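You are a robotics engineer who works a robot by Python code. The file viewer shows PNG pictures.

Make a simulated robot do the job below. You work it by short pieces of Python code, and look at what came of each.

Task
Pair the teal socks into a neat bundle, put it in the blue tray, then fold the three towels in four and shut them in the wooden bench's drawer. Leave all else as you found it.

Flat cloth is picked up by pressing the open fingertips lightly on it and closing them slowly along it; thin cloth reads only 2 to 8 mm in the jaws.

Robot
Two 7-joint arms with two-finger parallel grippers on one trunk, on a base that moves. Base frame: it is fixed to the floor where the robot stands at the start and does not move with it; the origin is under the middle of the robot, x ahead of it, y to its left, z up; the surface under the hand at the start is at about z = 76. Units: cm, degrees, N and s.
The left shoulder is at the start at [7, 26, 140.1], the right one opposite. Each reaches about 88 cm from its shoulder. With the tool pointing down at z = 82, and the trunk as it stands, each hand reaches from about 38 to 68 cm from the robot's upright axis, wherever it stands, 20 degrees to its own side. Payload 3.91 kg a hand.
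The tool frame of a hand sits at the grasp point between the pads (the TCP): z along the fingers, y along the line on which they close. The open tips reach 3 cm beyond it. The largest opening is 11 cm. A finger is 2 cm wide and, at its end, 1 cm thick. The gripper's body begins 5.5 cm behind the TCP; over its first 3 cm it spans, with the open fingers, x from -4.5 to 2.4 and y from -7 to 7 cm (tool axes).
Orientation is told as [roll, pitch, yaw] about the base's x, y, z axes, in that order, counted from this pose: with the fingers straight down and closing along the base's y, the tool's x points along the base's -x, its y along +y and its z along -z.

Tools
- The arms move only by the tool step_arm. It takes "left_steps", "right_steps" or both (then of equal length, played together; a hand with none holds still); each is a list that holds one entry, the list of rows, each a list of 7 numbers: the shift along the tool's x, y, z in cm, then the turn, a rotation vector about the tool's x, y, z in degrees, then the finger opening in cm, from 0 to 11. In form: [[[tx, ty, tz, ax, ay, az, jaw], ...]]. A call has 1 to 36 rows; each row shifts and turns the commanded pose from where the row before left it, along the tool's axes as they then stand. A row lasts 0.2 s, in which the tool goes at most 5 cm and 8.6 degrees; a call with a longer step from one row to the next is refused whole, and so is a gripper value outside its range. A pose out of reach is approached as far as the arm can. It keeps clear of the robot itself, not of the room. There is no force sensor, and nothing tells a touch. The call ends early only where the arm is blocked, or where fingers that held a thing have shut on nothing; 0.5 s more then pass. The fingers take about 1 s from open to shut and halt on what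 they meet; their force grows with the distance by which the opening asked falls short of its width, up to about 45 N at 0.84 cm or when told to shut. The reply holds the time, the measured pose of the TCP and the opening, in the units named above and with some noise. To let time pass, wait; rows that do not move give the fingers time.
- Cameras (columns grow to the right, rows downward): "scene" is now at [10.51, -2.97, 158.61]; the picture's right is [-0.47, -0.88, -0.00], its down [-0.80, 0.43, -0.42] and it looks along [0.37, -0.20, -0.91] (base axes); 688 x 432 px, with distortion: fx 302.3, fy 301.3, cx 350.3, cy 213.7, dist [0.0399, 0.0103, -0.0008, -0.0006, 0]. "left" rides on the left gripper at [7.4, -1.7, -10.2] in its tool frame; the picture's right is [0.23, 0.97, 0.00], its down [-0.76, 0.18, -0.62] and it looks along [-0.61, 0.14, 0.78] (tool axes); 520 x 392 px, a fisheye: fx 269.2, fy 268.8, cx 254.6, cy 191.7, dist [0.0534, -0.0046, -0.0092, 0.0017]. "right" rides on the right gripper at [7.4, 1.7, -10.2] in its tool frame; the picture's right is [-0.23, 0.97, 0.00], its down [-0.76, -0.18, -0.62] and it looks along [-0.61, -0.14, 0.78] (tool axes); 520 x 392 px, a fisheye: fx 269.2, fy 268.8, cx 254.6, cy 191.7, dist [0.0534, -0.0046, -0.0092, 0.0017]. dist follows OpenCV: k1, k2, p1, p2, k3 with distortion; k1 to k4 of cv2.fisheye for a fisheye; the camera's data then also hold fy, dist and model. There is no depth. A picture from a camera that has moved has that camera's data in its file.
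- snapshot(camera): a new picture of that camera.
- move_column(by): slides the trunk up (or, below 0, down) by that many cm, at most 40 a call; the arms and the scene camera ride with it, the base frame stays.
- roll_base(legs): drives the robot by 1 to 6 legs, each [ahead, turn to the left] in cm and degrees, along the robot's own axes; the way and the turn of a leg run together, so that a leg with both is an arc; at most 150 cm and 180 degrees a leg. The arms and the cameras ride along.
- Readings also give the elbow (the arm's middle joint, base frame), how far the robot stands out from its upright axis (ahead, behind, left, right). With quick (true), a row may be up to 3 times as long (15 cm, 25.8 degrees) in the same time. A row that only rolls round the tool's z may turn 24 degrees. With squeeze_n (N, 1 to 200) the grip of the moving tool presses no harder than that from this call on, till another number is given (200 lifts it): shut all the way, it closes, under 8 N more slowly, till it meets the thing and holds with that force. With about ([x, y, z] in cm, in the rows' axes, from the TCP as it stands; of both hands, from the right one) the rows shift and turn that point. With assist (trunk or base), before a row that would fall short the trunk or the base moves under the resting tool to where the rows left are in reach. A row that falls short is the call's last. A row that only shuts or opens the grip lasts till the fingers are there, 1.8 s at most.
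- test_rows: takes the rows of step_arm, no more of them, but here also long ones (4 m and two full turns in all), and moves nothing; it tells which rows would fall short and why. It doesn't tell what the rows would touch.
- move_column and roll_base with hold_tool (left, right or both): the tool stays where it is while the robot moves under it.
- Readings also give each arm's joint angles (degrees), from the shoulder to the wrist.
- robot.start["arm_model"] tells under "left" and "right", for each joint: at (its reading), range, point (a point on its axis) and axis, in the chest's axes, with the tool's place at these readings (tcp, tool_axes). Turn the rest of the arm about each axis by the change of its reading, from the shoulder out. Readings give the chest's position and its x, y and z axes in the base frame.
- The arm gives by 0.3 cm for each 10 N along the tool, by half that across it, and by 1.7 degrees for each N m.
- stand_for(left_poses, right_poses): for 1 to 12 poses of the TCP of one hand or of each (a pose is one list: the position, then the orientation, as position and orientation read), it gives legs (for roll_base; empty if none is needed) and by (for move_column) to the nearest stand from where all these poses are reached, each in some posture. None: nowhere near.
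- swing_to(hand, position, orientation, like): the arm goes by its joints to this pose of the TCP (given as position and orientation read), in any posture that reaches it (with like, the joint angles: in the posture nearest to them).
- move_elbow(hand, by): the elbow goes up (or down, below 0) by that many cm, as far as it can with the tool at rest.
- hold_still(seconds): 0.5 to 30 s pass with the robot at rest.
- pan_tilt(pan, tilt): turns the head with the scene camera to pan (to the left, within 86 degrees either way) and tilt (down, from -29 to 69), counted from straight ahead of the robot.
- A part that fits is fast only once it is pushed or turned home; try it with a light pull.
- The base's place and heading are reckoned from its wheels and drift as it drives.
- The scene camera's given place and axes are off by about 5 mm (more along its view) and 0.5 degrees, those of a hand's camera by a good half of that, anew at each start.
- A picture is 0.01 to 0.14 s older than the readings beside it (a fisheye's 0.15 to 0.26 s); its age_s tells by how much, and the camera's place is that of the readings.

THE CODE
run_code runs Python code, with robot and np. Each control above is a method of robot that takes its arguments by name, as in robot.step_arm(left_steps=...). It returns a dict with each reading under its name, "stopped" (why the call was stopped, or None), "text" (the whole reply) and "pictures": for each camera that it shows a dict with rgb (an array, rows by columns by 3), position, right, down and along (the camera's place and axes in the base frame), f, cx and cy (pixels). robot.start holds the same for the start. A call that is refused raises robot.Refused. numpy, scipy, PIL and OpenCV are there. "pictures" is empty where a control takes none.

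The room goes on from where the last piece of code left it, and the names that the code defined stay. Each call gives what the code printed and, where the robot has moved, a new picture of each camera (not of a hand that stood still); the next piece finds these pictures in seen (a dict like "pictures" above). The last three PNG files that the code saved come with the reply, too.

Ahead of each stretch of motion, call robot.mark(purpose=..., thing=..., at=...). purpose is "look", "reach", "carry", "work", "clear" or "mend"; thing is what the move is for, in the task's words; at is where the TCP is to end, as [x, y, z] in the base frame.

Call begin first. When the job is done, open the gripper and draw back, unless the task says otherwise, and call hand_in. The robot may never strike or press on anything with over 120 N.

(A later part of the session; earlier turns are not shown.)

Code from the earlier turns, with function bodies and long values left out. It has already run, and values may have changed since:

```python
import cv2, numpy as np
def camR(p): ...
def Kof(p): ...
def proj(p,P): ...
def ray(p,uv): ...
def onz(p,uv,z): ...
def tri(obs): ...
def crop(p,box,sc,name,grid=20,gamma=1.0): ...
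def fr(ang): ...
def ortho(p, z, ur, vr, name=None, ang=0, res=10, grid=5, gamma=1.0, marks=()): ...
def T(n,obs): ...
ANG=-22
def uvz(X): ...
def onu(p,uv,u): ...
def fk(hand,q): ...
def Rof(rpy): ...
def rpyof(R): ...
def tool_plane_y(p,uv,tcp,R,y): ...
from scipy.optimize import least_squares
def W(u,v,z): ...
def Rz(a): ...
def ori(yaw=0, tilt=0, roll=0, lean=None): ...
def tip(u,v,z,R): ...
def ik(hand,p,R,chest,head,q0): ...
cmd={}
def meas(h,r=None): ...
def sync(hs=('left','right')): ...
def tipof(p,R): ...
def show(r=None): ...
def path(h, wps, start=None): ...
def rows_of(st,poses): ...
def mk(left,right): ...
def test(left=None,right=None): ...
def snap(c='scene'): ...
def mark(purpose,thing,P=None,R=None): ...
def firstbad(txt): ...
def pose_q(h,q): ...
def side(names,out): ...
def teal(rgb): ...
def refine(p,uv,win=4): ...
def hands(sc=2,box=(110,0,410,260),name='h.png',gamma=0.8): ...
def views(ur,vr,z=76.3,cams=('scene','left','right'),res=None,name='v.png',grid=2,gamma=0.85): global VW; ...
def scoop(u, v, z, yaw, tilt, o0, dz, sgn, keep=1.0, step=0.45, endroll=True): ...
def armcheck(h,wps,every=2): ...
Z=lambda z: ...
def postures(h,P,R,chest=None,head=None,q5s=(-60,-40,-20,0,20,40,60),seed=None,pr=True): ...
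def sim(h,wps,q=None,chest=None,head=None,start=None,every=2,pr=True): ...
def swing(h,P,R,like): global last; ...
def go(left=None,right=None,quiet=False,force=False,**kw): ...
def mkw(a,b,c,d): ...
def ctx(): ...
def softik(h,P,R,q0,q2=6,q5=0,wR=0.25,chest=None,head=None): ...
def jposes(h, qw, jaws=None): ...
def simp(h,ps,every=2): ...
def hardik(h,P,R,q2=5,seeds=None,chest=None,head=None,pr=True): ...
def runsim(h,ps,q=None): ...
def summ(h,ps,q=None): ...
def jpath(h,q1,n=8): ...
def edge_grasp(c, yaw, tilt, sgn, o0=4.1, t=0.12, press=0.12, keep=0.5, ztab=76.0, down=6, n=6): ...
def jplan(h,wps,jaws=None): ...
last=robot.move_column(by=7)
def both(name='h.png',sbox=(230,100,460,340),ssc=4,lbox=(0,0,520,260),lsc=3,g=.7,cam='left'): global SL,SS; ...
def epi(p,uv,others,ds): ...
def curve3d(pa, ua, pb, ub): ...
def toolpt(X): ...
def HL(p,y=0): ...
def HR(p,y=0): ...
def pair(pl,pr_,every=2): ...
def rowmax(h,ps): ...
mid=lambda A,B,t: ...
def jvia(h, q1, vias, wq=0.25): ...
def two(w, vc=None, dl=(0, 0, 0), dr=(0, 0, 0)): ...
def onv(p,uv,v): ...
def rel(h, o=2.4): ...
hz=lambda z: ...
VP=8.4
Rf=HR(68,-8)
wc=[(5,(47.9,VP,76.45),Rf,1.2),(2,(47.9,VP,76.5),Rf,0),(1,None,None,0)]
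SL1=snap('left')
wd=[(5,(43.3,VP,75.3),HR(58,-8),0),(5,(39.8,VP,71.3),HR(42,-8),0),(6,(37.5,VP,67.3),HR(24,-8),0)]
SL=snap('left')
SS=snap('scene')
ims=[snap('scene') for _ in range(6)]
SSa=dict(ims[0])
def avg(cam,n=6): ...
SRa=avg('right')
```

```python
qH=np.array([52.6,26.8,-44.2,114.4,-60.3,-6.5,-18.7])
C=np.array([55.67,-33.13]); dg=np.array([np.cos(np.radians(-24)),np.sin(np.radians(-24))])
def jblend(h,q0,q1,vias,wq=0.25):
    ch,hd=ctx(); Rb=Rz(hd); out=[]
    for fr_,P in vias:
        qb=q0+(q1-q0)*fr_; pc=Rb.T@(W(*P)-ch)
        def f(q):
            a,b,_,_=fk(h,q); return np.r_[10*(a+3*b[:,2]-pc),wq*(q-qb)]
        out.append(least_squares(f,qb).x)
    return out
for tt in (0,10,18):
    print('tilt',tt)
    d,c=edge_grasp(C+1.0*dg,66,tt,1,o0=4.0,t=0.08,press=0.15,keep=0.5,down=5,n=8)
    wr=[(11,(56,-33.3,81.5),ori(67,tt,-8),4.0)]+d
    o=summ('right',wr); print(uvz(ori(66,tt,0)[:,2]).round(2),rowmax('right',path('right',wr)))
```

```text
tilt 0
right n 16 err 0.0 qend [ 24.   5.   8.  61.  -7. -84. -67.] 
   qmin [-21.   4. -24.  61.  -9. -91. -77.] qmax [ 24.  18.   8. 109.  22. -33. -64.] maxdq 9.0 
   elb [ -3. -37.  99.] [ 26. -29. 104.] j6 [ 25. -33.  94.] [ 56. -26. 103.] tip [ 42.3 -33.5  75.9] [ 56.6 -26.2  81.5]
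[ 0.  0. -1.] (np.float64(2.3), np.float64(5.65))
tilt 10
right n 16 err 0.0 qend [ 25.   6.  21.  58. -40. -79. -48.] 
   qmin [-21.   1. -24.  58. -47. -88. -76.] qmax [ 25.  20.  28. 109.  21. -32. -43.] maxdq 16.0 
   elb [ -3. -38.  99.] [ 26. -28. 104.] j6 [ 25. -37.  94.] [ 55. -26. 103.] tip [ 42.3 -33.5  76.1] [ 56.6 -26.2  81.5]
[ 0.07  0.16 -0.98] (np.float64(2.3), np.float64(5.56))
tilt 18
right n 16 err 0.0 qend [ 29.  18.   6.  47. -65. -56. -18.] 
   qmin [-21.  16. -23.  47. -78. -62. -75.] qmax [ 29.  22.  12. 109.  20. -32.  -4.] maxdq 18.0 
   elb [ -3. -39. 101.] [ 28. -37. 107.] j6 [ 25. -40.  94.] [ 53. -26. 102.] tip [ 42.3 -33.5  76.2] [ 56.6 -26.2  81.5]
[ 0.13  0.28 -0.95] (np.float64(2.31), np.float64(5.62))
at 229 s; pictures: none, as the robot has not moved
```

```python
tt=18
d,c=edge_grasp(C+1.0*dg,66,tt,1,o0=4.0,t=0.08,press=0.15,keep=0.5,down=5,n=8)
Ph=(55.8,-33.9,81.5); Rh=ori(66,tt,-5)
qs=postures('right',Ph,Rh,q5s=(-60,-50,-40,-30),seed=[28,15,0,55,-50,-62,-30])
q0=np.array(last['right_joint angles']); qh=qs[1]
v=jblend('right',q0,qh,[(0.5,(48.5,-30.5,84))])
pr_=jposes('right',[(7,v[0]),(7,qh)],jaws=[3.5,4.0]); o=summ('right',pr_); print(rowmax('right',pr_))
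o2=summ('right',path('right',d,pr_[-1]),o[-1,:7])
wl=[(5,(36.4,VP+0.1,68.0),HR(19,-8),4.0),(5,(35.5,VP+0.3,75),HR(17,-8),4.0),(7,(38,14,88),HR(25,-25),4.0)]
summ('left',wl); print(rowmax('left',path('left',wl)))
qs=hardik('left',(45,22,97),ori(-88,88,0),q2=28,seeds=[[21,28.7,-34.5,84.7,-56.5,29.2,16.6]])
qs=hardik('left',(45,22,97),ori(92,-88,0),q2=28,seeds=[[21,28.7,-34.5,84.7,-56.5,29.2,160],[21,28.7,-34.5,84.7,-56.5,29.2,-160]])
```

```text
[ 26.  -1.  44.  71. -60. -90. -46.] elb [ 26. -27. 103.] j5 [ 44. -42. 100.] j6 [ 51. -39. 102.]
   [ 25.  -3.  44.  74. -50. -91. -56.] elb [ 26. -26. 103.] j5 [ 44. -40. 100.] j6 [ 51. -39. 102.]
   [ 24.  -5.  43.  76. -40. -91. -65.] elb [ 25. -25. 103.] j5 [ 44. -39. 101.] j6 [ 51. -39. 102.]
   [ 24.  -6.  41.  77. -30. -92. -73.] elb [ 25. -24. 103.] j5 [ 44. -38. 101.] j6 [ 51. -39. 102.]
right n 14 err 0.0 qend [ 26.  -0.  43.  70. -63. -89. -42.] 
   qmin [-21.  -0. -24.  70. -63. -89. -76.] qmax [ 26.  21.  43. 110.  21. -30. -38.] maxdq 13.0 
   elb [ -3. -39. 100.] [ 26. -28. 103.] j6 [ 25. -39.  94.] [ 51. -26. 103.] tip [ 42.4 -37.1  81. ] [ 55.8 -25.9  84.1]
(np.float64(2.95), np.float64(7.33))
right n 5 err 0.0 qend [ 26.   7.  30.  54. -50. -76. -47.] 
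   qmin [ 25.   0.  30.  54. -62. -88. -47.] qmax [ 26.   7.  42.  69. -50. -76. -42.] maxdq 4.0 
   elb [ 26. -32. 103.] [ 26. -28. 104.] j6 [ 52. -40.  97.] [ 53. -39. 102.] tip [ 55.9 -33.9  76.2] [ 56.6 -33.5  81. ]
left n 17 err 0.0 qend [  1.  19. -53. 126.  64. -89.  57.] 
   qmin [-12.  -7. -58.  82.  25. -89.  57.] qmax [  3.  20. -26. 126.  64. -48.  82.] maxdq 7.0 
   elb [ 2. 20. 99.] [ 11.  36. 100.] j6 [29. 10. 88.] [ 30.  18. 108.] tip [35.5  8.4 67.3] [38. 14. 88.]
(np.float64(2.72), np.float64(3.26))
   [ 23.  39. -25.  67. -82.  43.  -5.] elb [ 22.  49. 110.] j5 [ 45.  49. 103.] j6 [44. 44. 98.]
   [  26.   47.  -46.   75.  -56.   54. -170.] elb [ 22.  52. 113.] j5 [ 43.  48. 104.] j6 [44. 44. 98.]
at 229 s; pictures: none, as the robot has not moved
```

```python
wr=[(13,(55.9,-33.7,81),ori(66,tt,-6),4.0)]
o=summ('right',wr+d)
wl=[(5,(36.4,VP+0.1,68.0),HR(19,-8),4.0),(5,(35.5,VP+0.3,75),HR(18,-8),4.0),(5,(37,14,83),HR(35,-25),4.0)]
summ('left',wl); test(wl,wr)
mark('clear','red towel, let go in the drawer; right hand to the green towel',wl[-1][1],wl[-1][2])
pl,pr_=path('left',wl),path('right',wr)
go(left=pl[:5],quiet=True); SL1=snap('left')
crop(SL1,(60,0,430,260),3,'a.png',grid=20,gamma=0.6)
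```

```text
right n 18 err 0.0 qend [ 29.  18.   5.  47. -65. -55. -17.] 
   qmin [-21.  17. -24.  47. -78. -61. -75.] qmax [ 29.  22.  11. 109.  21. -32.  -3.] maxdq 15.0 
   elb [ -3. -40. 101.] [ 28. -37. 107.] j6 [ 25. -40.  94.] [ 53. -26. 102.] tip [ 42.2 -33.7  76.2] [ 56.6 -26.1  81. ]
left n 15 err 0.0 qend [-22.   8. -16. 120. -10. -61.  94.] 
   qmin [-22.  -7. -39.  82. -10. -68.  68.] qmax [-10.   8. -16. 120.  50. -48.  94.] maxdq 21.0 
   elb [-3. 20. 99.] [  3.  30. 101.] j6 [26. 10. 88.] [ 29.  19. 101.] tip [35.5  8.4 67.3] [37.4 14.  83. ]
left_steps 15 max step 2.57 5.91
right_steps 15 max step 2.02 5.15
every row is in reach
at 231 s; pictures: scene, left, a.png
```

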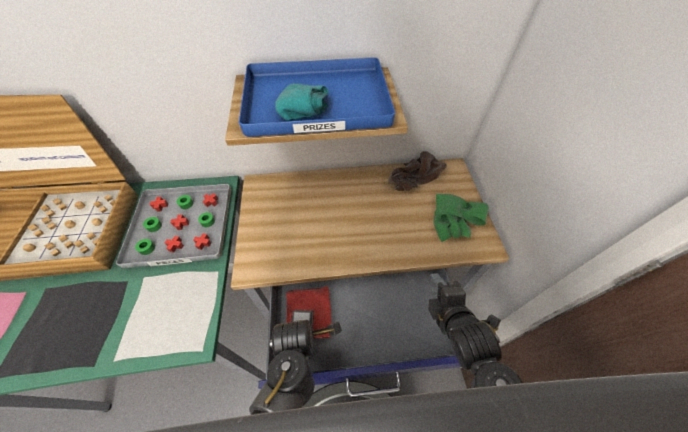

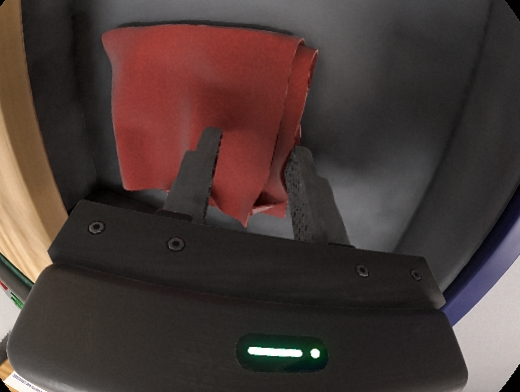

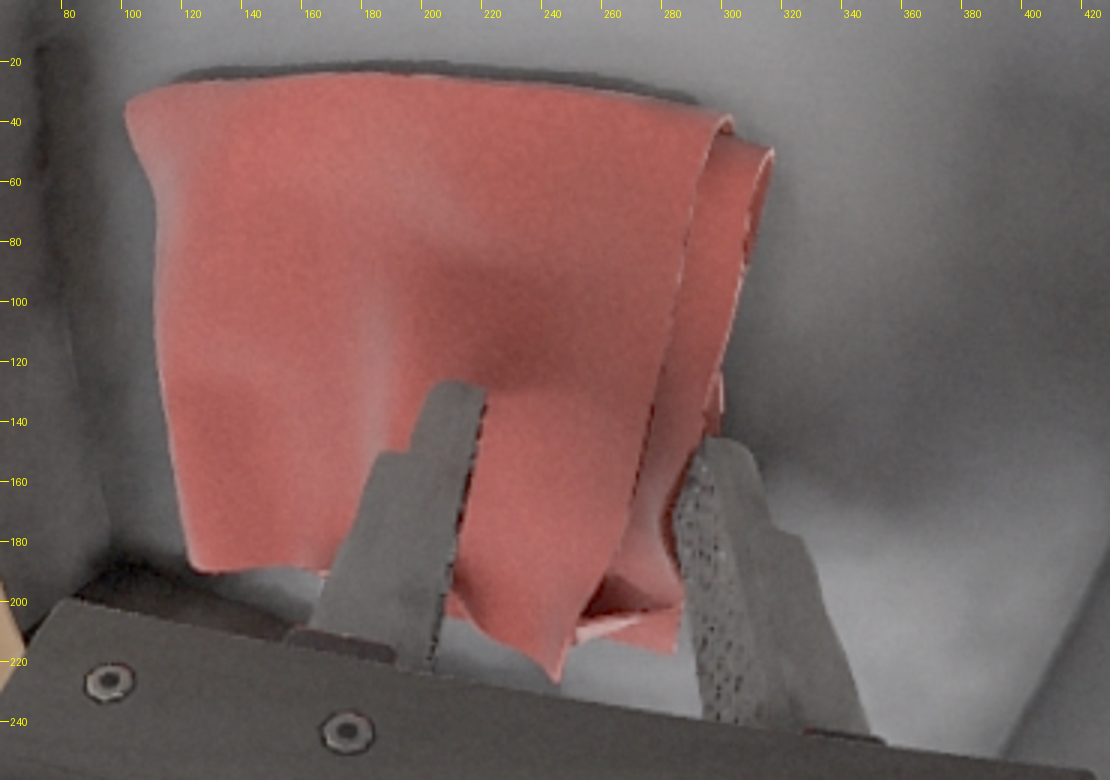

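```python
Rg=ori(-88,88,0)
p1=path('left',[(5,(35.5,VP+0.3,75),HR(20,-8),4.0)]); o=summ('left',p1); q1=o[-1,:7]
qW=postures('left',(44,20,97),Rg,q5s=(-70,-60,-50),seed=[21,33,-30,75,-65,35,10])
qw=qW[1]
def jposes2(h,q0,start,qw_,jaws):
    sv=(last[h+'_joint angles'],cmd[h]); last[h+'_joint angles']=list(q0); cmd[h]=start
    try: return jposes(h,qw_,jaws)
    finally: last[h+'_joint angles'],cmd[h]=sv
v=jblend('left',q1,qw,[(0.33,(38,12,84)),(0.66,(41.5,17,92))])
p2=jposes2('left',q1,p1[-1],[(6,v[0]),(6,v[1]),(6,qw)],[4,4.2,4.2])
pl=p1+p2; o=summ('left',pl); print(rowmax('left',pl))
for i in range(0,len(pl),3): 
    p,R,_=pl[i]; print(tipof(p,R).round(0),uvz(p+R@np.array([7.4,-1.7,-10.2])).round(0),o[i,:7].round(0))
```

```text
left n 5 err 0.0 qend [-12.  -2. -37.  99.  48. -65.  69.] 
   qmin [-13.  -6. -37.  86.  30. -65.  69.] qmax [-12.  -2. -27.  99.  48. -55.  78.] maxdq 6.0 
   elb [ 2. 20. 99.] [ 3. 22. 99.] j6 [28. 10. 90.] [29. 10. 96.] tip [35.5  8.5 68.7] [36.3  8.7 75. ]
   [ 20.  41. -30.  76. -70.  45.   4.] elb [ 20.  50. 110.] j5 [ 43.  47. 103.] j6 [43. 42. 98.]
   [ 22.  45. -38.  78. -60.  49.   9.] elb [ 20.  51. 111.] j5 [ 42.  47. 104.] j6 [43. 42. 98.]
   [ 24.  48. -46.  81. -50.  51.  15.] elb [ 21.  52. 113.] j5 [ 42.  47. 104.] j6 [43. 42. 98.]
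left n 23 err 0.0 qend [ 31.  53. -66.  84. -26.  55.  28.] 
   qmin [-15.  -6. -66.  84. -26. -65.  28.] qmax [ 31.  54. -27. 112.  48.  55.  78.] maxdq 9.0 
   elb [ 0. 20. 99.] [ 22.  55. 116.] j6 [21. 10. 90.] [43. 42. 98.] tip [35.5  8.5 68.7] [44. 20. 97.]
(np.float64(2.63), np.float64(16.42))
[36.  9. 69.] [33.  2. 82.] [-12.  -6. -27.  86.  30. -55.  78.]
[36.  9. 74.] [32.  2. 87.] [-12.  -3. -36.  98.  45. -64.  71.]
[37. 11. 76.] [30.  4. 88.] [-14.   4. -39. 103.  42. -58.  67.]
[39. 13. 82.] [25. 11. 87.] [-15.  24. -48. 111.  28. -33.  57.]
[38. 12. 86.] [24. 18. 86.] [ -7.  40. -54. 110.  13.  -8.  47.]
[41. 16. 91.] [32. 28. 87.] [  9.  53. -57. 103.  -5.  17.  39.]
[42. 18. 94.] [37. 31. 88.] [ 22.  54. -62.  94. -18.  38.  32.]
[44. 20. 97.] [41. 33. 90.] [ 31.  53. -66.  85. -26.  54.  28.]
at 231 s; pictures: none, as the robot has not moved
```

```python
Rw=ori(-75,85,0)
qw=postures('left',(41,19,97),Rw,q5s=(-55,),seed=[15,33,-30,85,-55,25,10])[0]
v=jblend('left',q1,qw,[(0.33,(38,12,84)),(0.66,(40,16,92))])
p2=jposes2('left',q1,p1[-1],[(11,v[0]),(10,v[1]),(11,qw)],[4,4.2,4.2])
PLW=p1+p2; o=summ('left',PLW); print(rowmax('left',PLW))
mark('reach','green towel, near corner',wr[-1][1],wr[-1][2])
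go(PLW[:16],path('right',[(16,)+wr[0][1:]]))
SR=avg('right'); SS=avg('scene')
crop(SR,(100,0,440,250),4,'a.png',grid=20,gamma=0.7)
ortho(SR,76.2,(50,68),(-42,-26),'b.png',ang=ANG,res=50,grid=1,gamma=0.75)
crop(SS,(250,260,370,390),6,'c.png',grid=20,gamma=0.7)
```

```text
[ -2.  40. -13.  97. -55.  30.  18.] elb [ 10.  50. 107.] j5 [ 33.  46. 103.] j6 [35. 40. 99.]
left n 37 err 0.0 qend [ 14.  58. -55. 101. -13.  37.  34.] 
   qmin [-17.  -6. -55.  86. -13. -65.  34.] qmax [ 14.  58. -27. 114.  48.  37.  78.] maxdq 6.0 
   elb [-1. 20. 99.] [ 15.  57. 115.] j6 [21. 10. 90.] [35. 40. 99.] tip [35.5  8.5 68.7] [41. 19. 97.]
(np.float64(2.09), np.float64(7.47))
t 234.4 stopped None base [0.61, -0.04, -22.1] chest 136.57
  left tip [38.06 11.96 84.16] cmd [38.02 11.99 83.98] rpy [-47.8 -31.4  43.1] w 4.0 q [-16.2, 24.4, -46.7, 114.3, 25.6, -32.9, 57.2] elb [ -0.  40. 102.]
  right tip [ 55.91 -33.46  81.03] cmd [ 55.9 -33.7  81. ] rpy [ -6.1 -18.2  66.2] w 3.86 q [24.4, 19.0, 8.0, 65.3, -78.0, -58.8, -0.8] elb [ 25. -39. 105.]
at 234 s; pictures: scene, right, left, a.png, b.png, c.png
```

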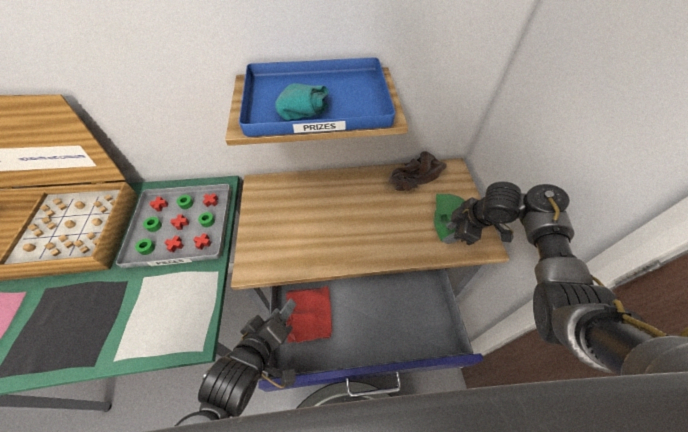

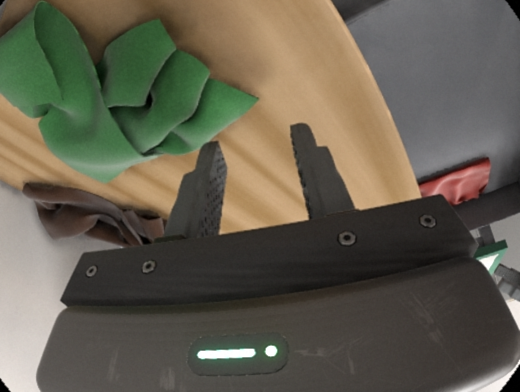

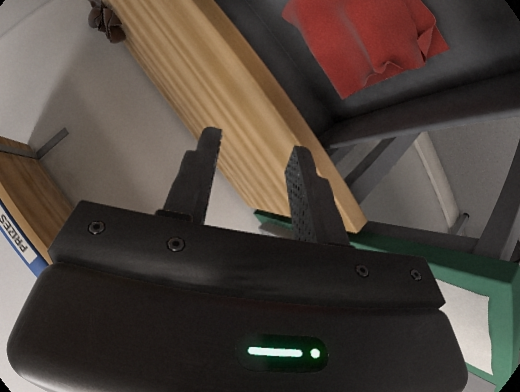

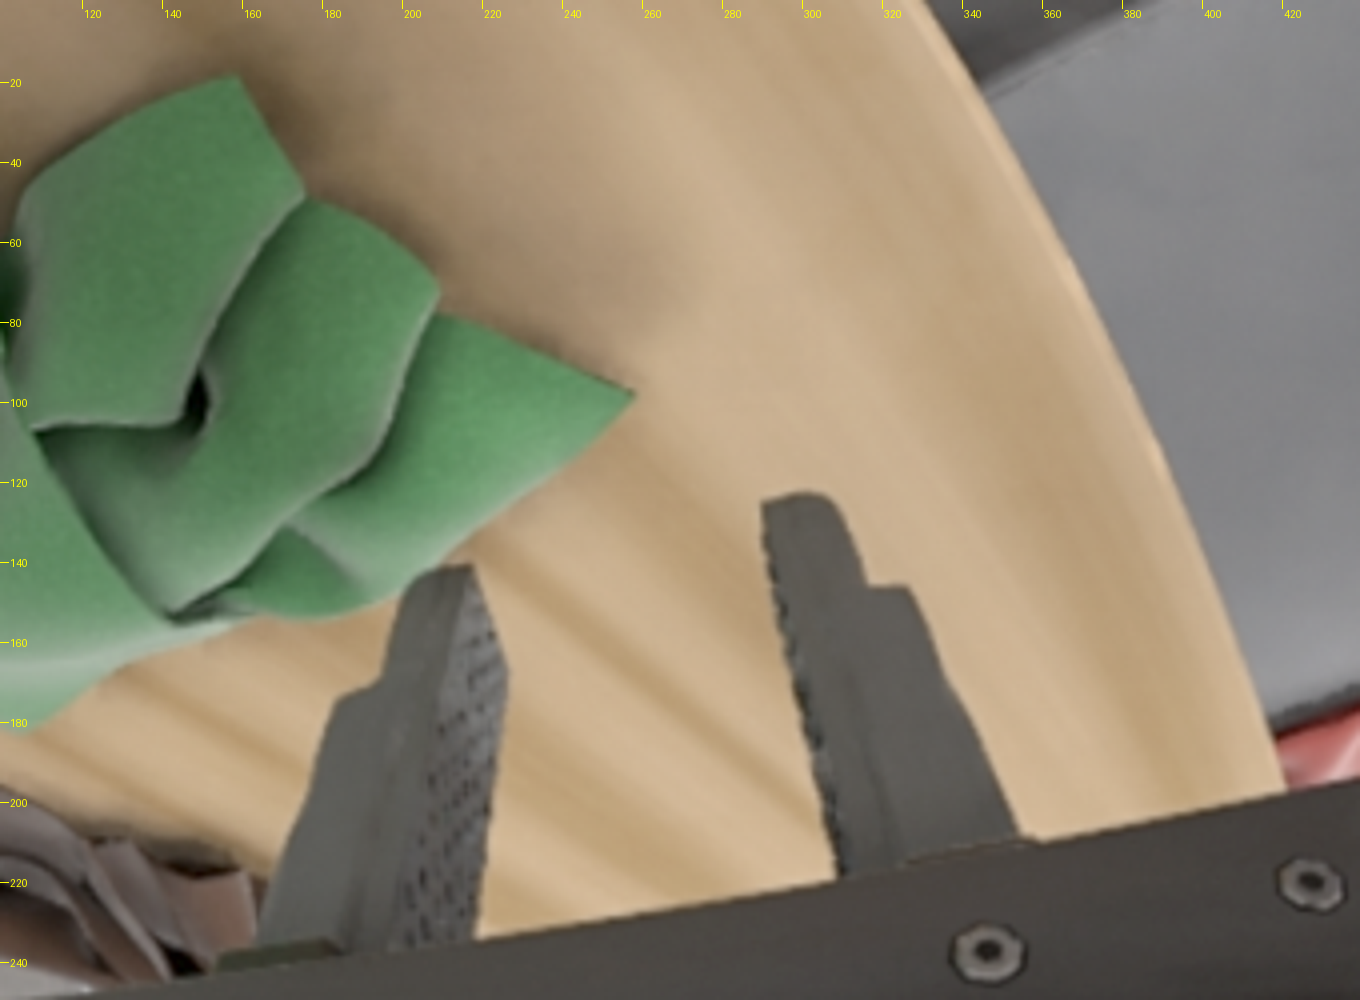

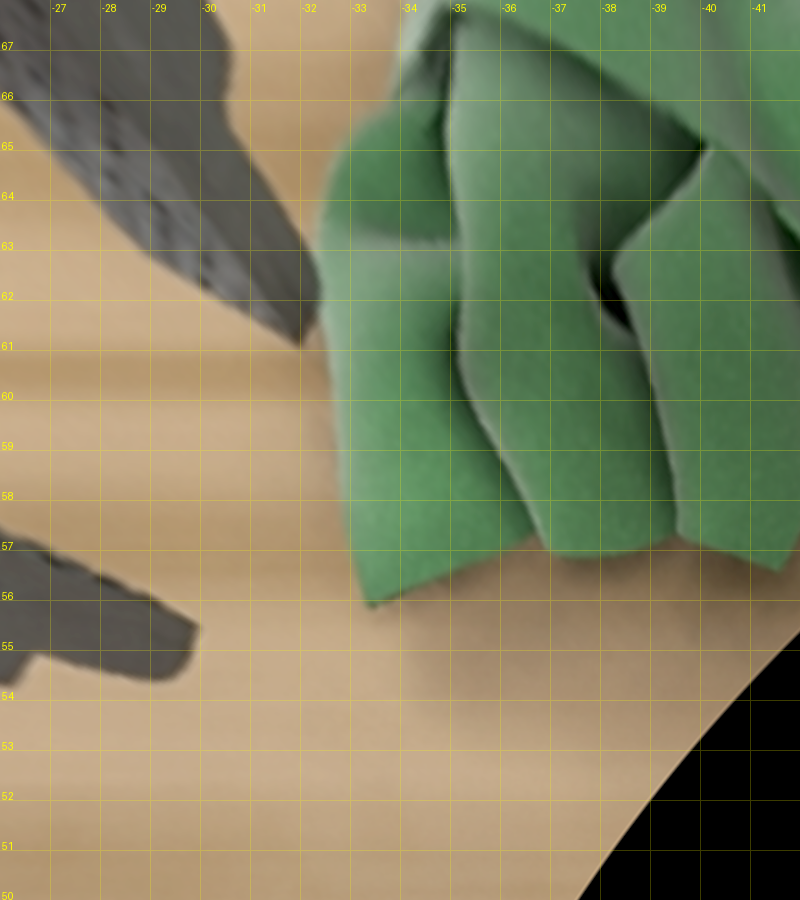

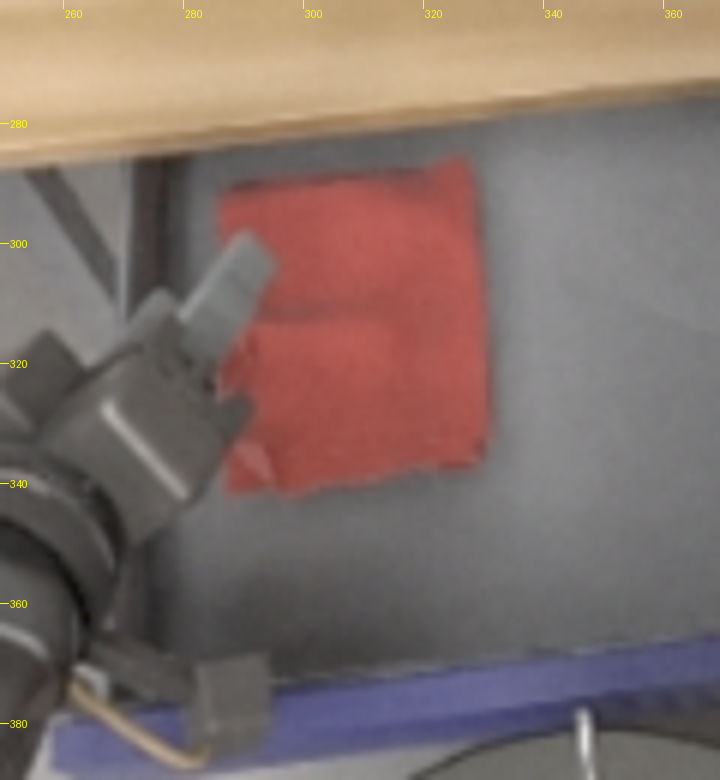

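```python
def joints(h,q):
    ch,hd=ctx(); return uvz(fk(h,np.array(q))[2]@Rz(hd).T+ch)
print(joints('right',last['right_joint angles']).round(1))
C=np.array([55.85,-33.35]); dg=np.array([np.cos(np.radians(-26)),np.sin(np.radians(-26))])
d,c=edge_grasp(C+1.05*dg+np.array([0.1,0.15]),65,tt,1,o0=4.0,t=0.08,press=0.15,keep=0.5,down=5,n=8)
pg=path('right',d+c); o=summ('right',pg); qg=o[-1,:7]; print(joints('right',qg).round(1))
v=jblend('right',qg,qH,[(0.12,(56,-32,83)),(0.4,(55,-23,99)),(0.72,(52.5,-10,111))])
pu=jposes2('right',qg,pg[-1],[(5,v[0]),(6,v[1]),(6,v[2]),(7,qH)],[0,0,0,0]); o=summ('right',pu,qg)
a=np.array(rows_of(pg[-1],pu)); print(np.linalg.norm(a[:,:3],axis=1).max(),np.linalg.norm(a[:,3:6],axis=1).max())
for i in range(0,len(pu),2): J=joints('right',o[i,:7]); print(tipof(*pu[i][:2]).round(0),o[i,:7].round(0),'elb',J[3].round(0),'j5',J[4].round(0),'j6',J[5].round(0))
# wall check: bench right edge and wall line
crop(SS,(440,130,600,300),6,'a.png',grid=20,gamma=0.8)
```

```text
[[  7.5 -18.8 136.6]
 [  7.5 -26.  136.6]
 [ 11.9 -29.7 126.8]
 [ 25.  -38.8 105.4]
 [ 47.4 -45.5 103.5]
 [ 50.9 -38.8 101.8]
 [ 52.1 -37.5  96.6]]
right n 16 err 0.0 qend [ 30.  19.   2.  46. -62. -52. -17.] 
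   qmin [ 25.  19.   2.  46. -77. -58. -17.] qmax [ 30.  19.   7.  63. -62. -52.  -2.] maxdq 5.0 
   elb [ 25. -39. 106.] [ 28. -39. 107.] j6 [ 51. -40.  97.] [ 54. -39. 101.] tip [ 56.  -34.   76.2] [ 57.7 -33.7  80.5]
[[  7.5 -18.8 136.6]
 [  7.5 -26.  136.6]
 [ 12.9 -29.8 127.3]
 [ 28.2 -38.8 107.4]
 [ 49.3 -45.4  99.7]
 [ 54.  -39.8  97.1]
 [ 55.  -38.4  91.9]]
right n 24 err 0.0 qend [ 45.  17. -27. 113. -78. -11. -22.] 
   qmin [ 29.  17. -27.  46. -82. -52. -22.] qmax [ 45.  38.   3. 113. -64.  -9. -16.] maxdq 9.0 
   elb [ 26. -48. 107.] [ 35. -36. 113.] j6 [ 47. -41.  98.] [ 54. -17. 127.] tip [ 50.  -33.8  76.7] [ 58.1   2.9 117.6]
3.554305004813416 8.082174857972573
[ 58. -34.  77.] [ 30.  20.   2.  46. -64. -52. -17.] elb [ 28. -39. 107.] j5 [ 49. -46. 100.] j6 [ 54. -40.  98.]
[ 57. -33.  79.] [ 30.  21.   3.  52. -75. -50. -19.] elb [ 28. -40. 107.] j5 [ 49. -47. 102.] j6 [ 53. -40. 100.]
[ 56. -32.  83.] [ 30.  26.  -6.  61. -82. -40. -16.] elb [ 27. -42. 109.] j5 [ 50. -47. 106.] j6 [ 52. -40. 103.]
[ 58. -31.  88.] [ 30.  31. -10.  72. -82. -31. -16.] elb [ 27. -45. 110.] j5 [ 50. -47. 111.] j6 [ 52. -40. 107.]
[ 58. -28.  95.] [ 32.  35. -15.  85. -82. -21. -17.] elb [ 26. -47. 111.] j5 [ 49. -45. 117.] j6 [ 51. -39. 112.]
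[ 55. -23.  99.] [ 33.  38. -20.  96. -82. -14. -17.] elb [ 27. -48. 113.] j5 [ 48. -43. 120.] j6 [ 49. -37. 115.]
[ 54. -18. 103.] [ 35.  36. -22. 104. -82. -11. -18.] elb [ 28. -48. 113.] j5 [ 47. -39. 122.] j6 [ 48. -33. 118.]
[ 53. -13. 108.] [ 37.  34. -22. 110. -81. -10. -19.] elb [ 29. -46. 113.] j5 [ 46. -36. 125.] j6 [ 47. -30. 121.]
[ 53. -10. 111.] [ 39.  31. -22. 113. -80.  -9. -20.] elb [ 31. -45. 113.] j5 [ 46. -34. 127.] j6 [ 47. -28. 123.]
[ 52.  -6. 113.] [ 41.  27. -23. 113. -80. -10. -20.] elb [ 32. -42. 113.] j5 [ 47. -32. 128.] j6 [ 47. -25. 124.]
[ 51.  -1. 115.] [ 44.  22. -25. 113. -79. -10. -21.] elb [ 34. -39. 113.] j5 [ 47. -28. 128.] j6 [ 48. -21. 125.]
[ 50.   2. 117.] [ 45.  18. -27. 113. -78. -11. -22.] elb [ 35. -36. 113.] j5 [ 48. -25. 129.] j6 [ 47. -18. 126.]
at 234 s; pictures: a.png
```

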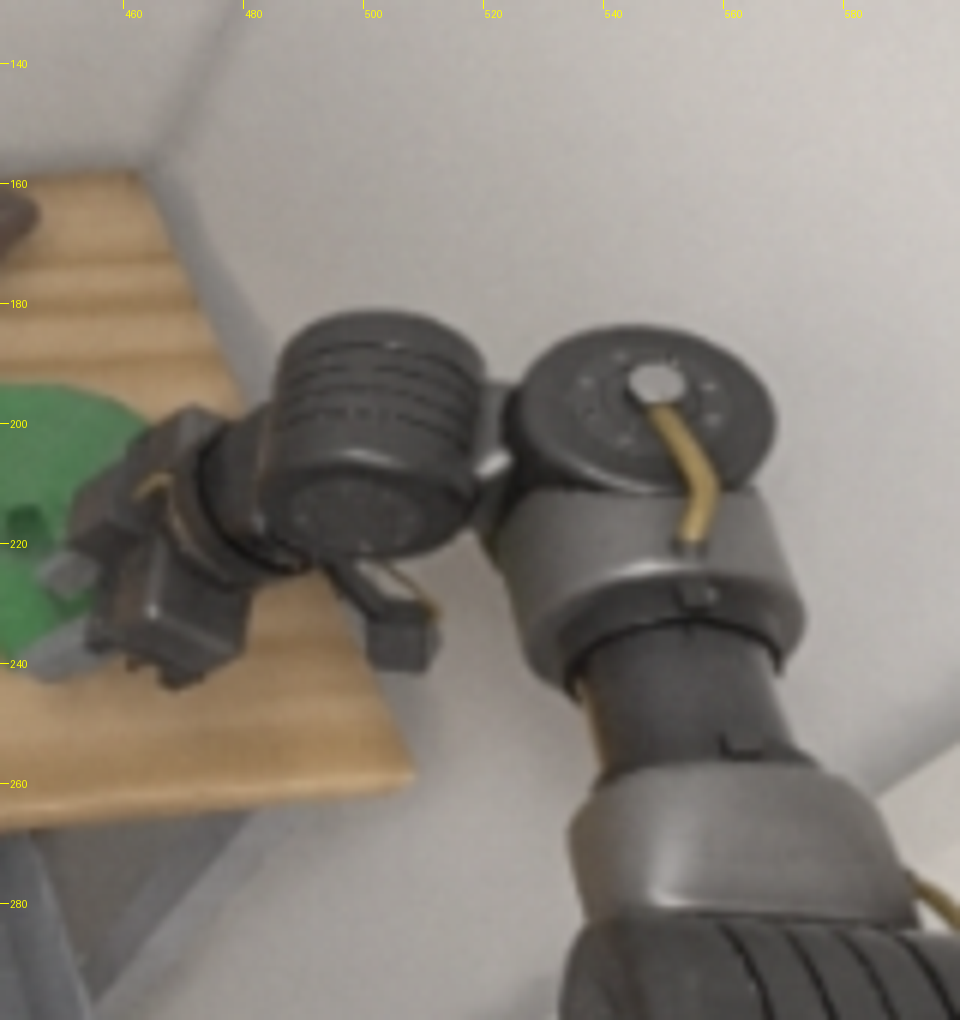

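```python
def evalp(h,ps,q0,start):
    o=runsim(h,ps,q0); J=np.array([joints(h,q) for q in o[:,:7]]); a=np.array(rows_of(start,ps))
    return o,J,np.linalg.norm(a[:,:3],axis=1).max(),np.linalg.norm(a[:,3:6],axis=1).max()
Rh_=ori(172,0,-66); Rs=pg[-1][1]
for nm,w in dict(
 a=[(5,(56.5,-28,81),mid(Rs,Rh_,0.06),0),(6,(55,-16,92),mid(Rs,Rh_,0.35),0),(6,(53,-5,106),mid(Rs,Rh_,0.7),0),(7,(50,3,117.6),Rh_,0)],
 b=[(5,(56.5,-28,81),mid(Rs,Rh_,0.1),0),(6,(56,-14,90),mid(Rs,Rh_,0.45),0),(6,(54,-3,104),mid(Rs,Rh_,0.8),0),(7,(50,3,117.6),Rh_,0)],
 ).items():
    ps=path('right',w,pg[-1]); o,J,a1,a2=evalp('right',ps,qg,pg[-1]); print(nm,o[:,7].max().round(2),J[:,3,1].min().round(1),J[:,4,1].min().round(1),o[-1,:7].round(0),o[:,:7].min(0).round(0),a1.round(1),a2.round(1))
for nm,vs in dict(c=[(0.08,(56.5,-28,81)),(0.3,(56,-16,92)),(0.65,(53,-5,106))],d=[(0.15,(57,-28,81)),(0.45,(57,-14,91)),(0.75,(54,-3,105))],e=[(0.15,(58,-27,80)),(0.45,(60,-12,89)),(0.75,(56,0,104))]).items():
    v=jblend('right',qg,qH,vs); ps=jposes2('right',qg,pg[-1],[(5,v[0]),(6,v[1]),(6,v[2]),(7,qH)],[0,0,0,0])
    o,J,a1,a2=evalp('right',ps,qg,pg[-1]); print(nm,o[:,7].max().round(2),J[:,3,1].min().round(1),J[:,4,1].min().round(1),o[-1,:7].round(0),o[:,:7].min(0).round(0),a1.round(1),a2.round(1))
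```

```text
a 0.0 -38.7 -45.2 [ 44.  15. -24. 113. -81. -12. -22.] [ 23.  15. -24.  47. -82. -58. -22.] 3.0 6.7
b 0.0 -38.8 -45.3 [ 44.  15. -24. 113. -82. -12. -22.] [ 20.  10. -24.  47. -82. -55. -29.] 3.0 7.0
c 0.0 -40.2 -45.3 [ 44.  15. -24. 113. -81. -12. -22.] [ 30.  15. -24.  46. -82. -52. -22.] 3.2 6.5
d 0.0 -38.8 -45.3 [ 44.  15. -24. 113. -82. -12. -22.] [ 28.  15. -24.  47. -82. -52. -25.] 3.1 6.6
e 0.0 -38.7 -45.2 [ 44.  15. -23. 113. -82. -12. -22.] [ 28.   7. -23.  46. -82. -52. -29.] 3.4 6.1
at 234 s; pictures: none, as the robot has not moved
```

```python
mark('reach','green towel, near corner',d[0][1],d[0][2])
go(right=d+c); SR=snap('right')
crop(SR,(130,40,400,230),5,'a.png',grid=20,gamma=0.7)
```

```text
t 238.5 stopped None base [0.61, -0.04, -22.1] chest 136.57
  left tip [38.01 12.01 84.12] cmd [38.02 11.99 83.98] rpy [-47.7 -31.3  43.3] w 4.0 q [-16.3, 24.2, -46.7, 114.2, 25.8, -33.0, 57.2] elb [ -0.  39. 102.]
  right tip [ 57.74 -33.84  76.44] cmd [ 57.71 -34.04  76.23] rpy [ -2.4 -18.2  65.2] w 0.0 q [30.1, 19.6, 1.6, 46.2, -62.9, -52.3, -16.0] elb [ 28. -39. 107.]
at 239 s; pictures: scene, right, a.png
```

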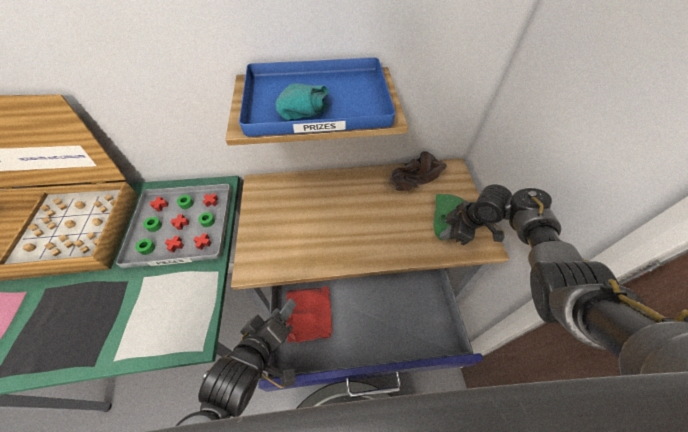

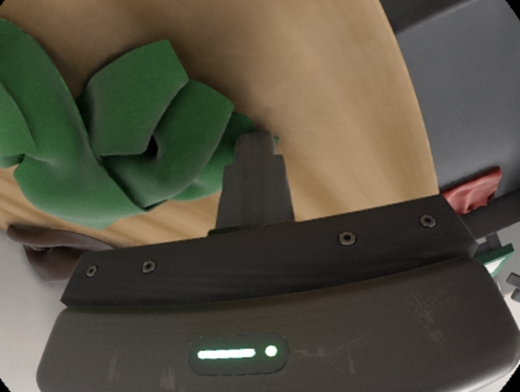

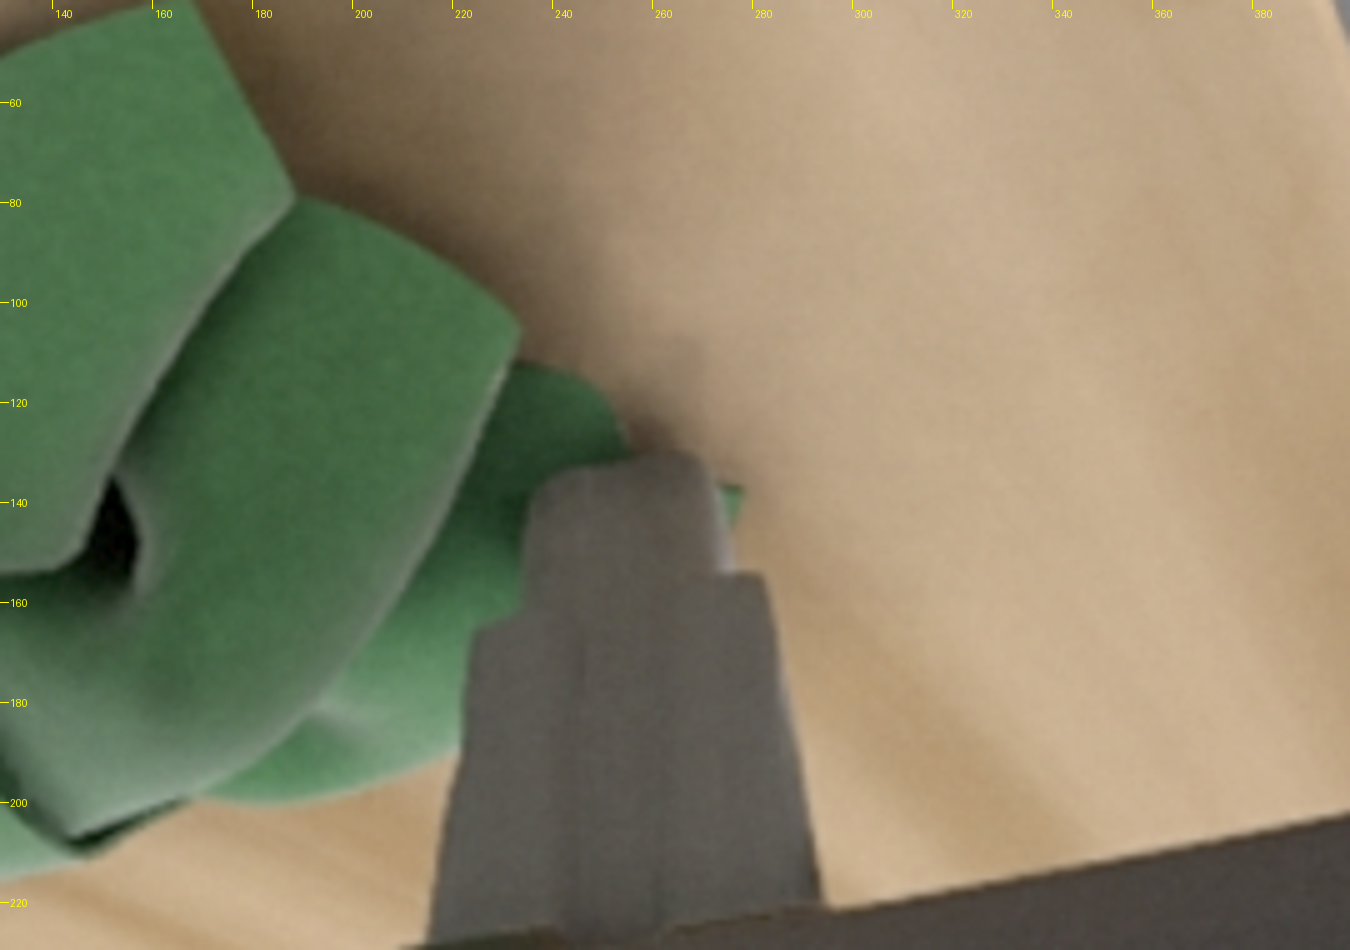

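```python
SR=avg('right'); print(uvz(onz(SR,[(278.5,136.5),(255,128),(222,189),(240,112)],76.15)).round(2))
ortho(SR,76.2,(52,66),(-40,-28),'b.png',ang=ANG,res=60,grid=1,gamma=0.7)
Cn=uvz(onz(SR,(278.5,136.5),76.15))[0,:2]
for t2 in (0,4):
    d,c=edge_grasp(Cn+1.0*dg,65,t2,1,o0=4.0,t=0.06,press=0.18,keep=0.5,down=4,n=8)
    w=[(2,(57.7,-34,77.4),None,0.0),(6,d[0][1]+Z(2.2),d[0][2],4.0)]+d+c
    pg=path('right',w); o,J,a1,a2=evalp('right',pg,None,cmd['right']); print(t2,o[:,7].max().round(2),J[:,3,1].min().round(1),J[:,4,1].min().round(1),o[-1,:7].round(0),o[:,:7].min(0).round(0),a1.round(1),a2.round(1))
    qg=o[-1,:7]; Rs=pg[-1][1]
    wu=[(5,(56.5,-28,81),mid(Rs,Rh_,0.12),0),(6,(55,-16,92),mid(Rs,Rh_,0.42),0),(6,(53,-5,106),mid(Rs,Rh_,0.75),0),(7,(50,3,117.6),Rh_,0)]
    ps=path('right',wu,pg[-1]); o,J,a1,a2=evalp('right',ps,qg,pg[-1]); print('  lift',o[:,7].max().round(2),J[:,3,1].min().round(1),J[:,4,1].min().round(1),o[-1,:7].round(0),o[:,:7].min(0).round(0),a1.round(1),a2.round(1))
```

```text
[[ 56.2  -33.67  76.15]
 [ 56.81 -35.    76.15]
 [ 62.12 -31.92  76.15]
 [ 56.71 -36.35  76.15]]
0 0.0 -38.9 -45.6 [ 35.  17. -11.  43. -55. -66. -13.] [ 30.  17. -11.  43. -66. -71. -15.] 0.8 3.7
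  lift 0.0 -39.6 -39.7 [ 44.  15. -24. 112. -81. -12. -22.] [ 27.  14. -24.  46. -82. -70. -22.] 3.0 6.8
4 0.0 -38.9 -45.6 [ 34.  18.  -8.  44. -57. -63. -14.] [ 30.  17.  -8.  44. -67. -68. -15.] 0.8 2.9
  lift 0.0 -39.2 -41.1 [ 44.  15. -24. 112. -81. -12. -22.] [ 26.  15. -24.  47. -82. -66. -22.] 3.0 6.7
at 239 s; pictures: b.png
```

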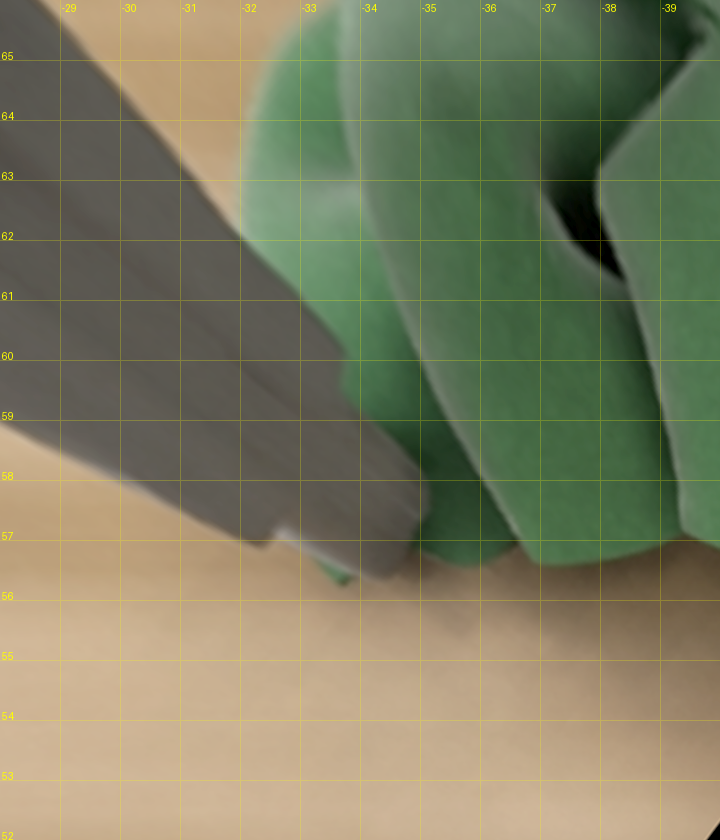

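```python
Cn=np.array([55.95,-33.45]); dg=np.array([np.cos(np.radians(-21)),np.sin(np.radians(-21))])
d,c=edge_grasp(Cn+0.95*dg,69,0,1,o0=3.8,t=0.06,press=0.2,keep=0.5,down=4,n=8)
w=[(2,(57.5,-33.7,77.6),None,0.0),(6,d[0][1]+Z(2.4),d[0][2],3.8)]+d
mark('mend','green towel, pinch the corner again',d[0][1],d[0][2])
go(right=w); SR1=snap('right')
crop(SR1,(130,40,400,230),4,'a.png',grid=20,gamma=0.7)
ortho(SR1,76.1,(52,64),(-39,-28),'b.png',ang=ANG,res=60,grid=1,gamma=0.7)
```

```text
t 241.2 stopped None base [0.61, -0.04, -22.2] chest 136.58
  left tip [37.99 12.02 84.13] cmd [38.02 11.99 83.98] rpy [-47.7 -31.3  43.3] w 4.0 q [-16.3, 24.2, -46.7, 114.2, 25.8, -33.0, 57.2] elb [ -0.  39. 102.]
  right tip [ 56.9  -33.57  76.12] cmd [ 56.84 -33.79  75.85] rpy [-0.9 -0.3 69. ] w 3.81 q [33.8, 16.8, -9.4, 46.2, -58.7, -67.5, -13.4] elb [ 30. -36. 108.]
at 241 s; pictures: scene, right, a.png, b.png
```

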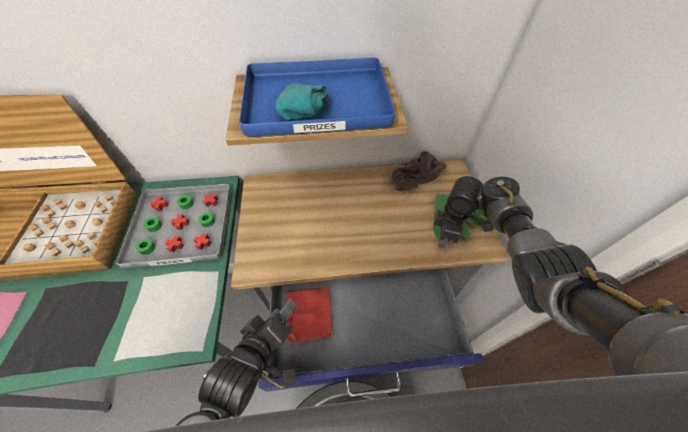

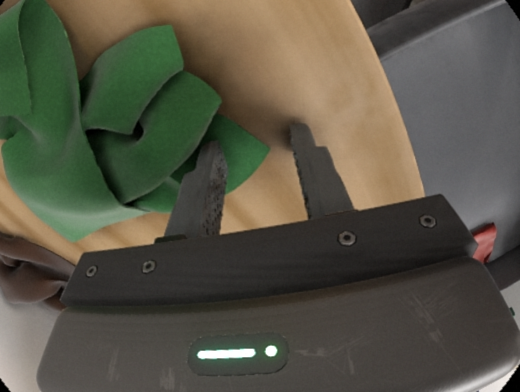

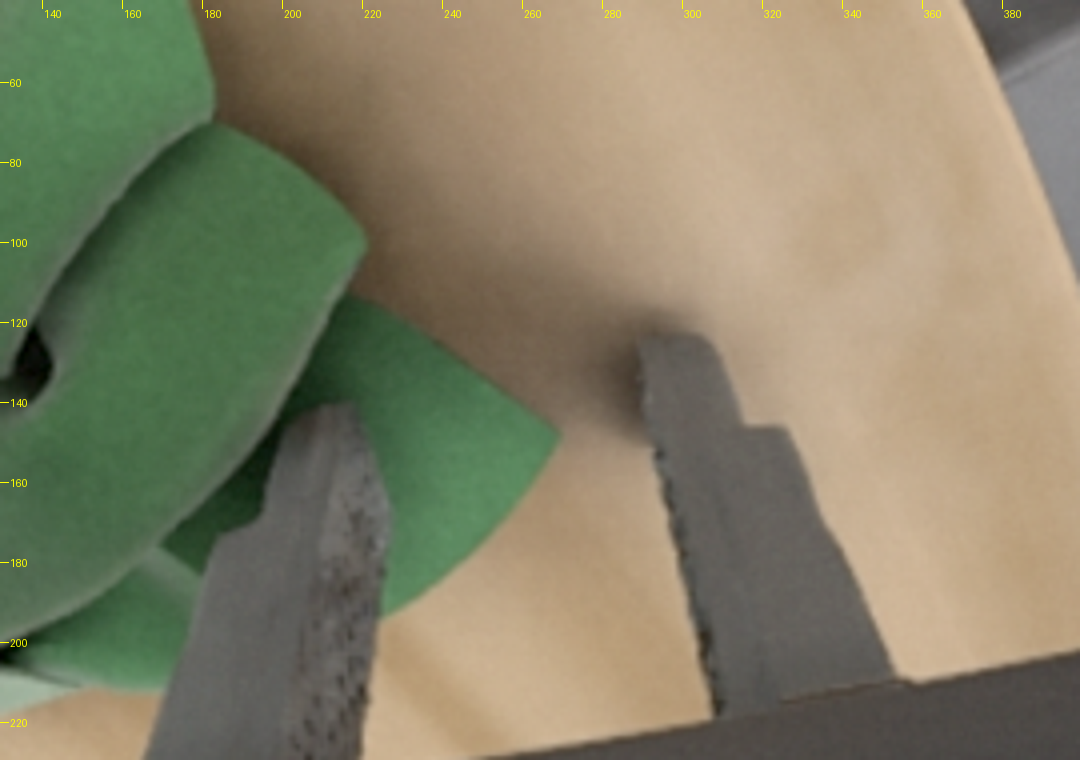

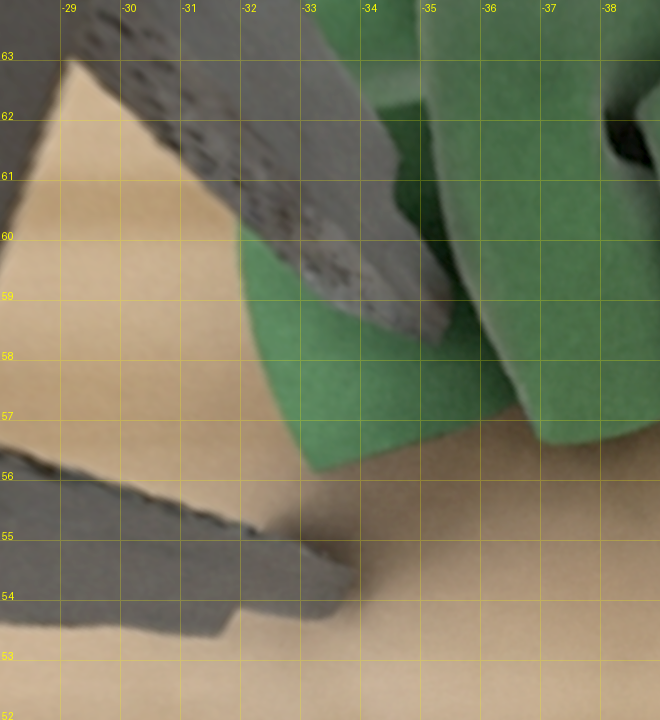

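```python
d,c=edge_grasp(Cn+0.95*dg,69,0,1,o0=3.8,t=0.10,press=0.22,keep=0.6,down=4,n=8)
go(right=c); SR=snap('right')
crop(SR,(130,40,400,230),5,'a.png',grid=20,gamma=0.7)
```

```text
t 244.0 stopped None base [0.61, -0.04, -22.2] chest 136.57
  left tip [38.   12.   84.12] cmd [38.02 11.99 83.98] rpy [-47.7 -31.3  43.3] w 4.0 q [-16.3, 24.2, -46.7, 114.3, 25.8, -33.0, 57.2] elb [ -0.  39. 102.]
  right tip [ 57.79 -33.92  76.13] cmd [ 57.79 -34.16  75.86] rpy [-2.8 -0.1 69. ] w 0.2 q [34.0, 17.3, -11.2, 46.6, -56.1, -66.1, -14.4] elb [ 30. -37. 108.]
at 244 s; pictures: scene, right, a.png
```

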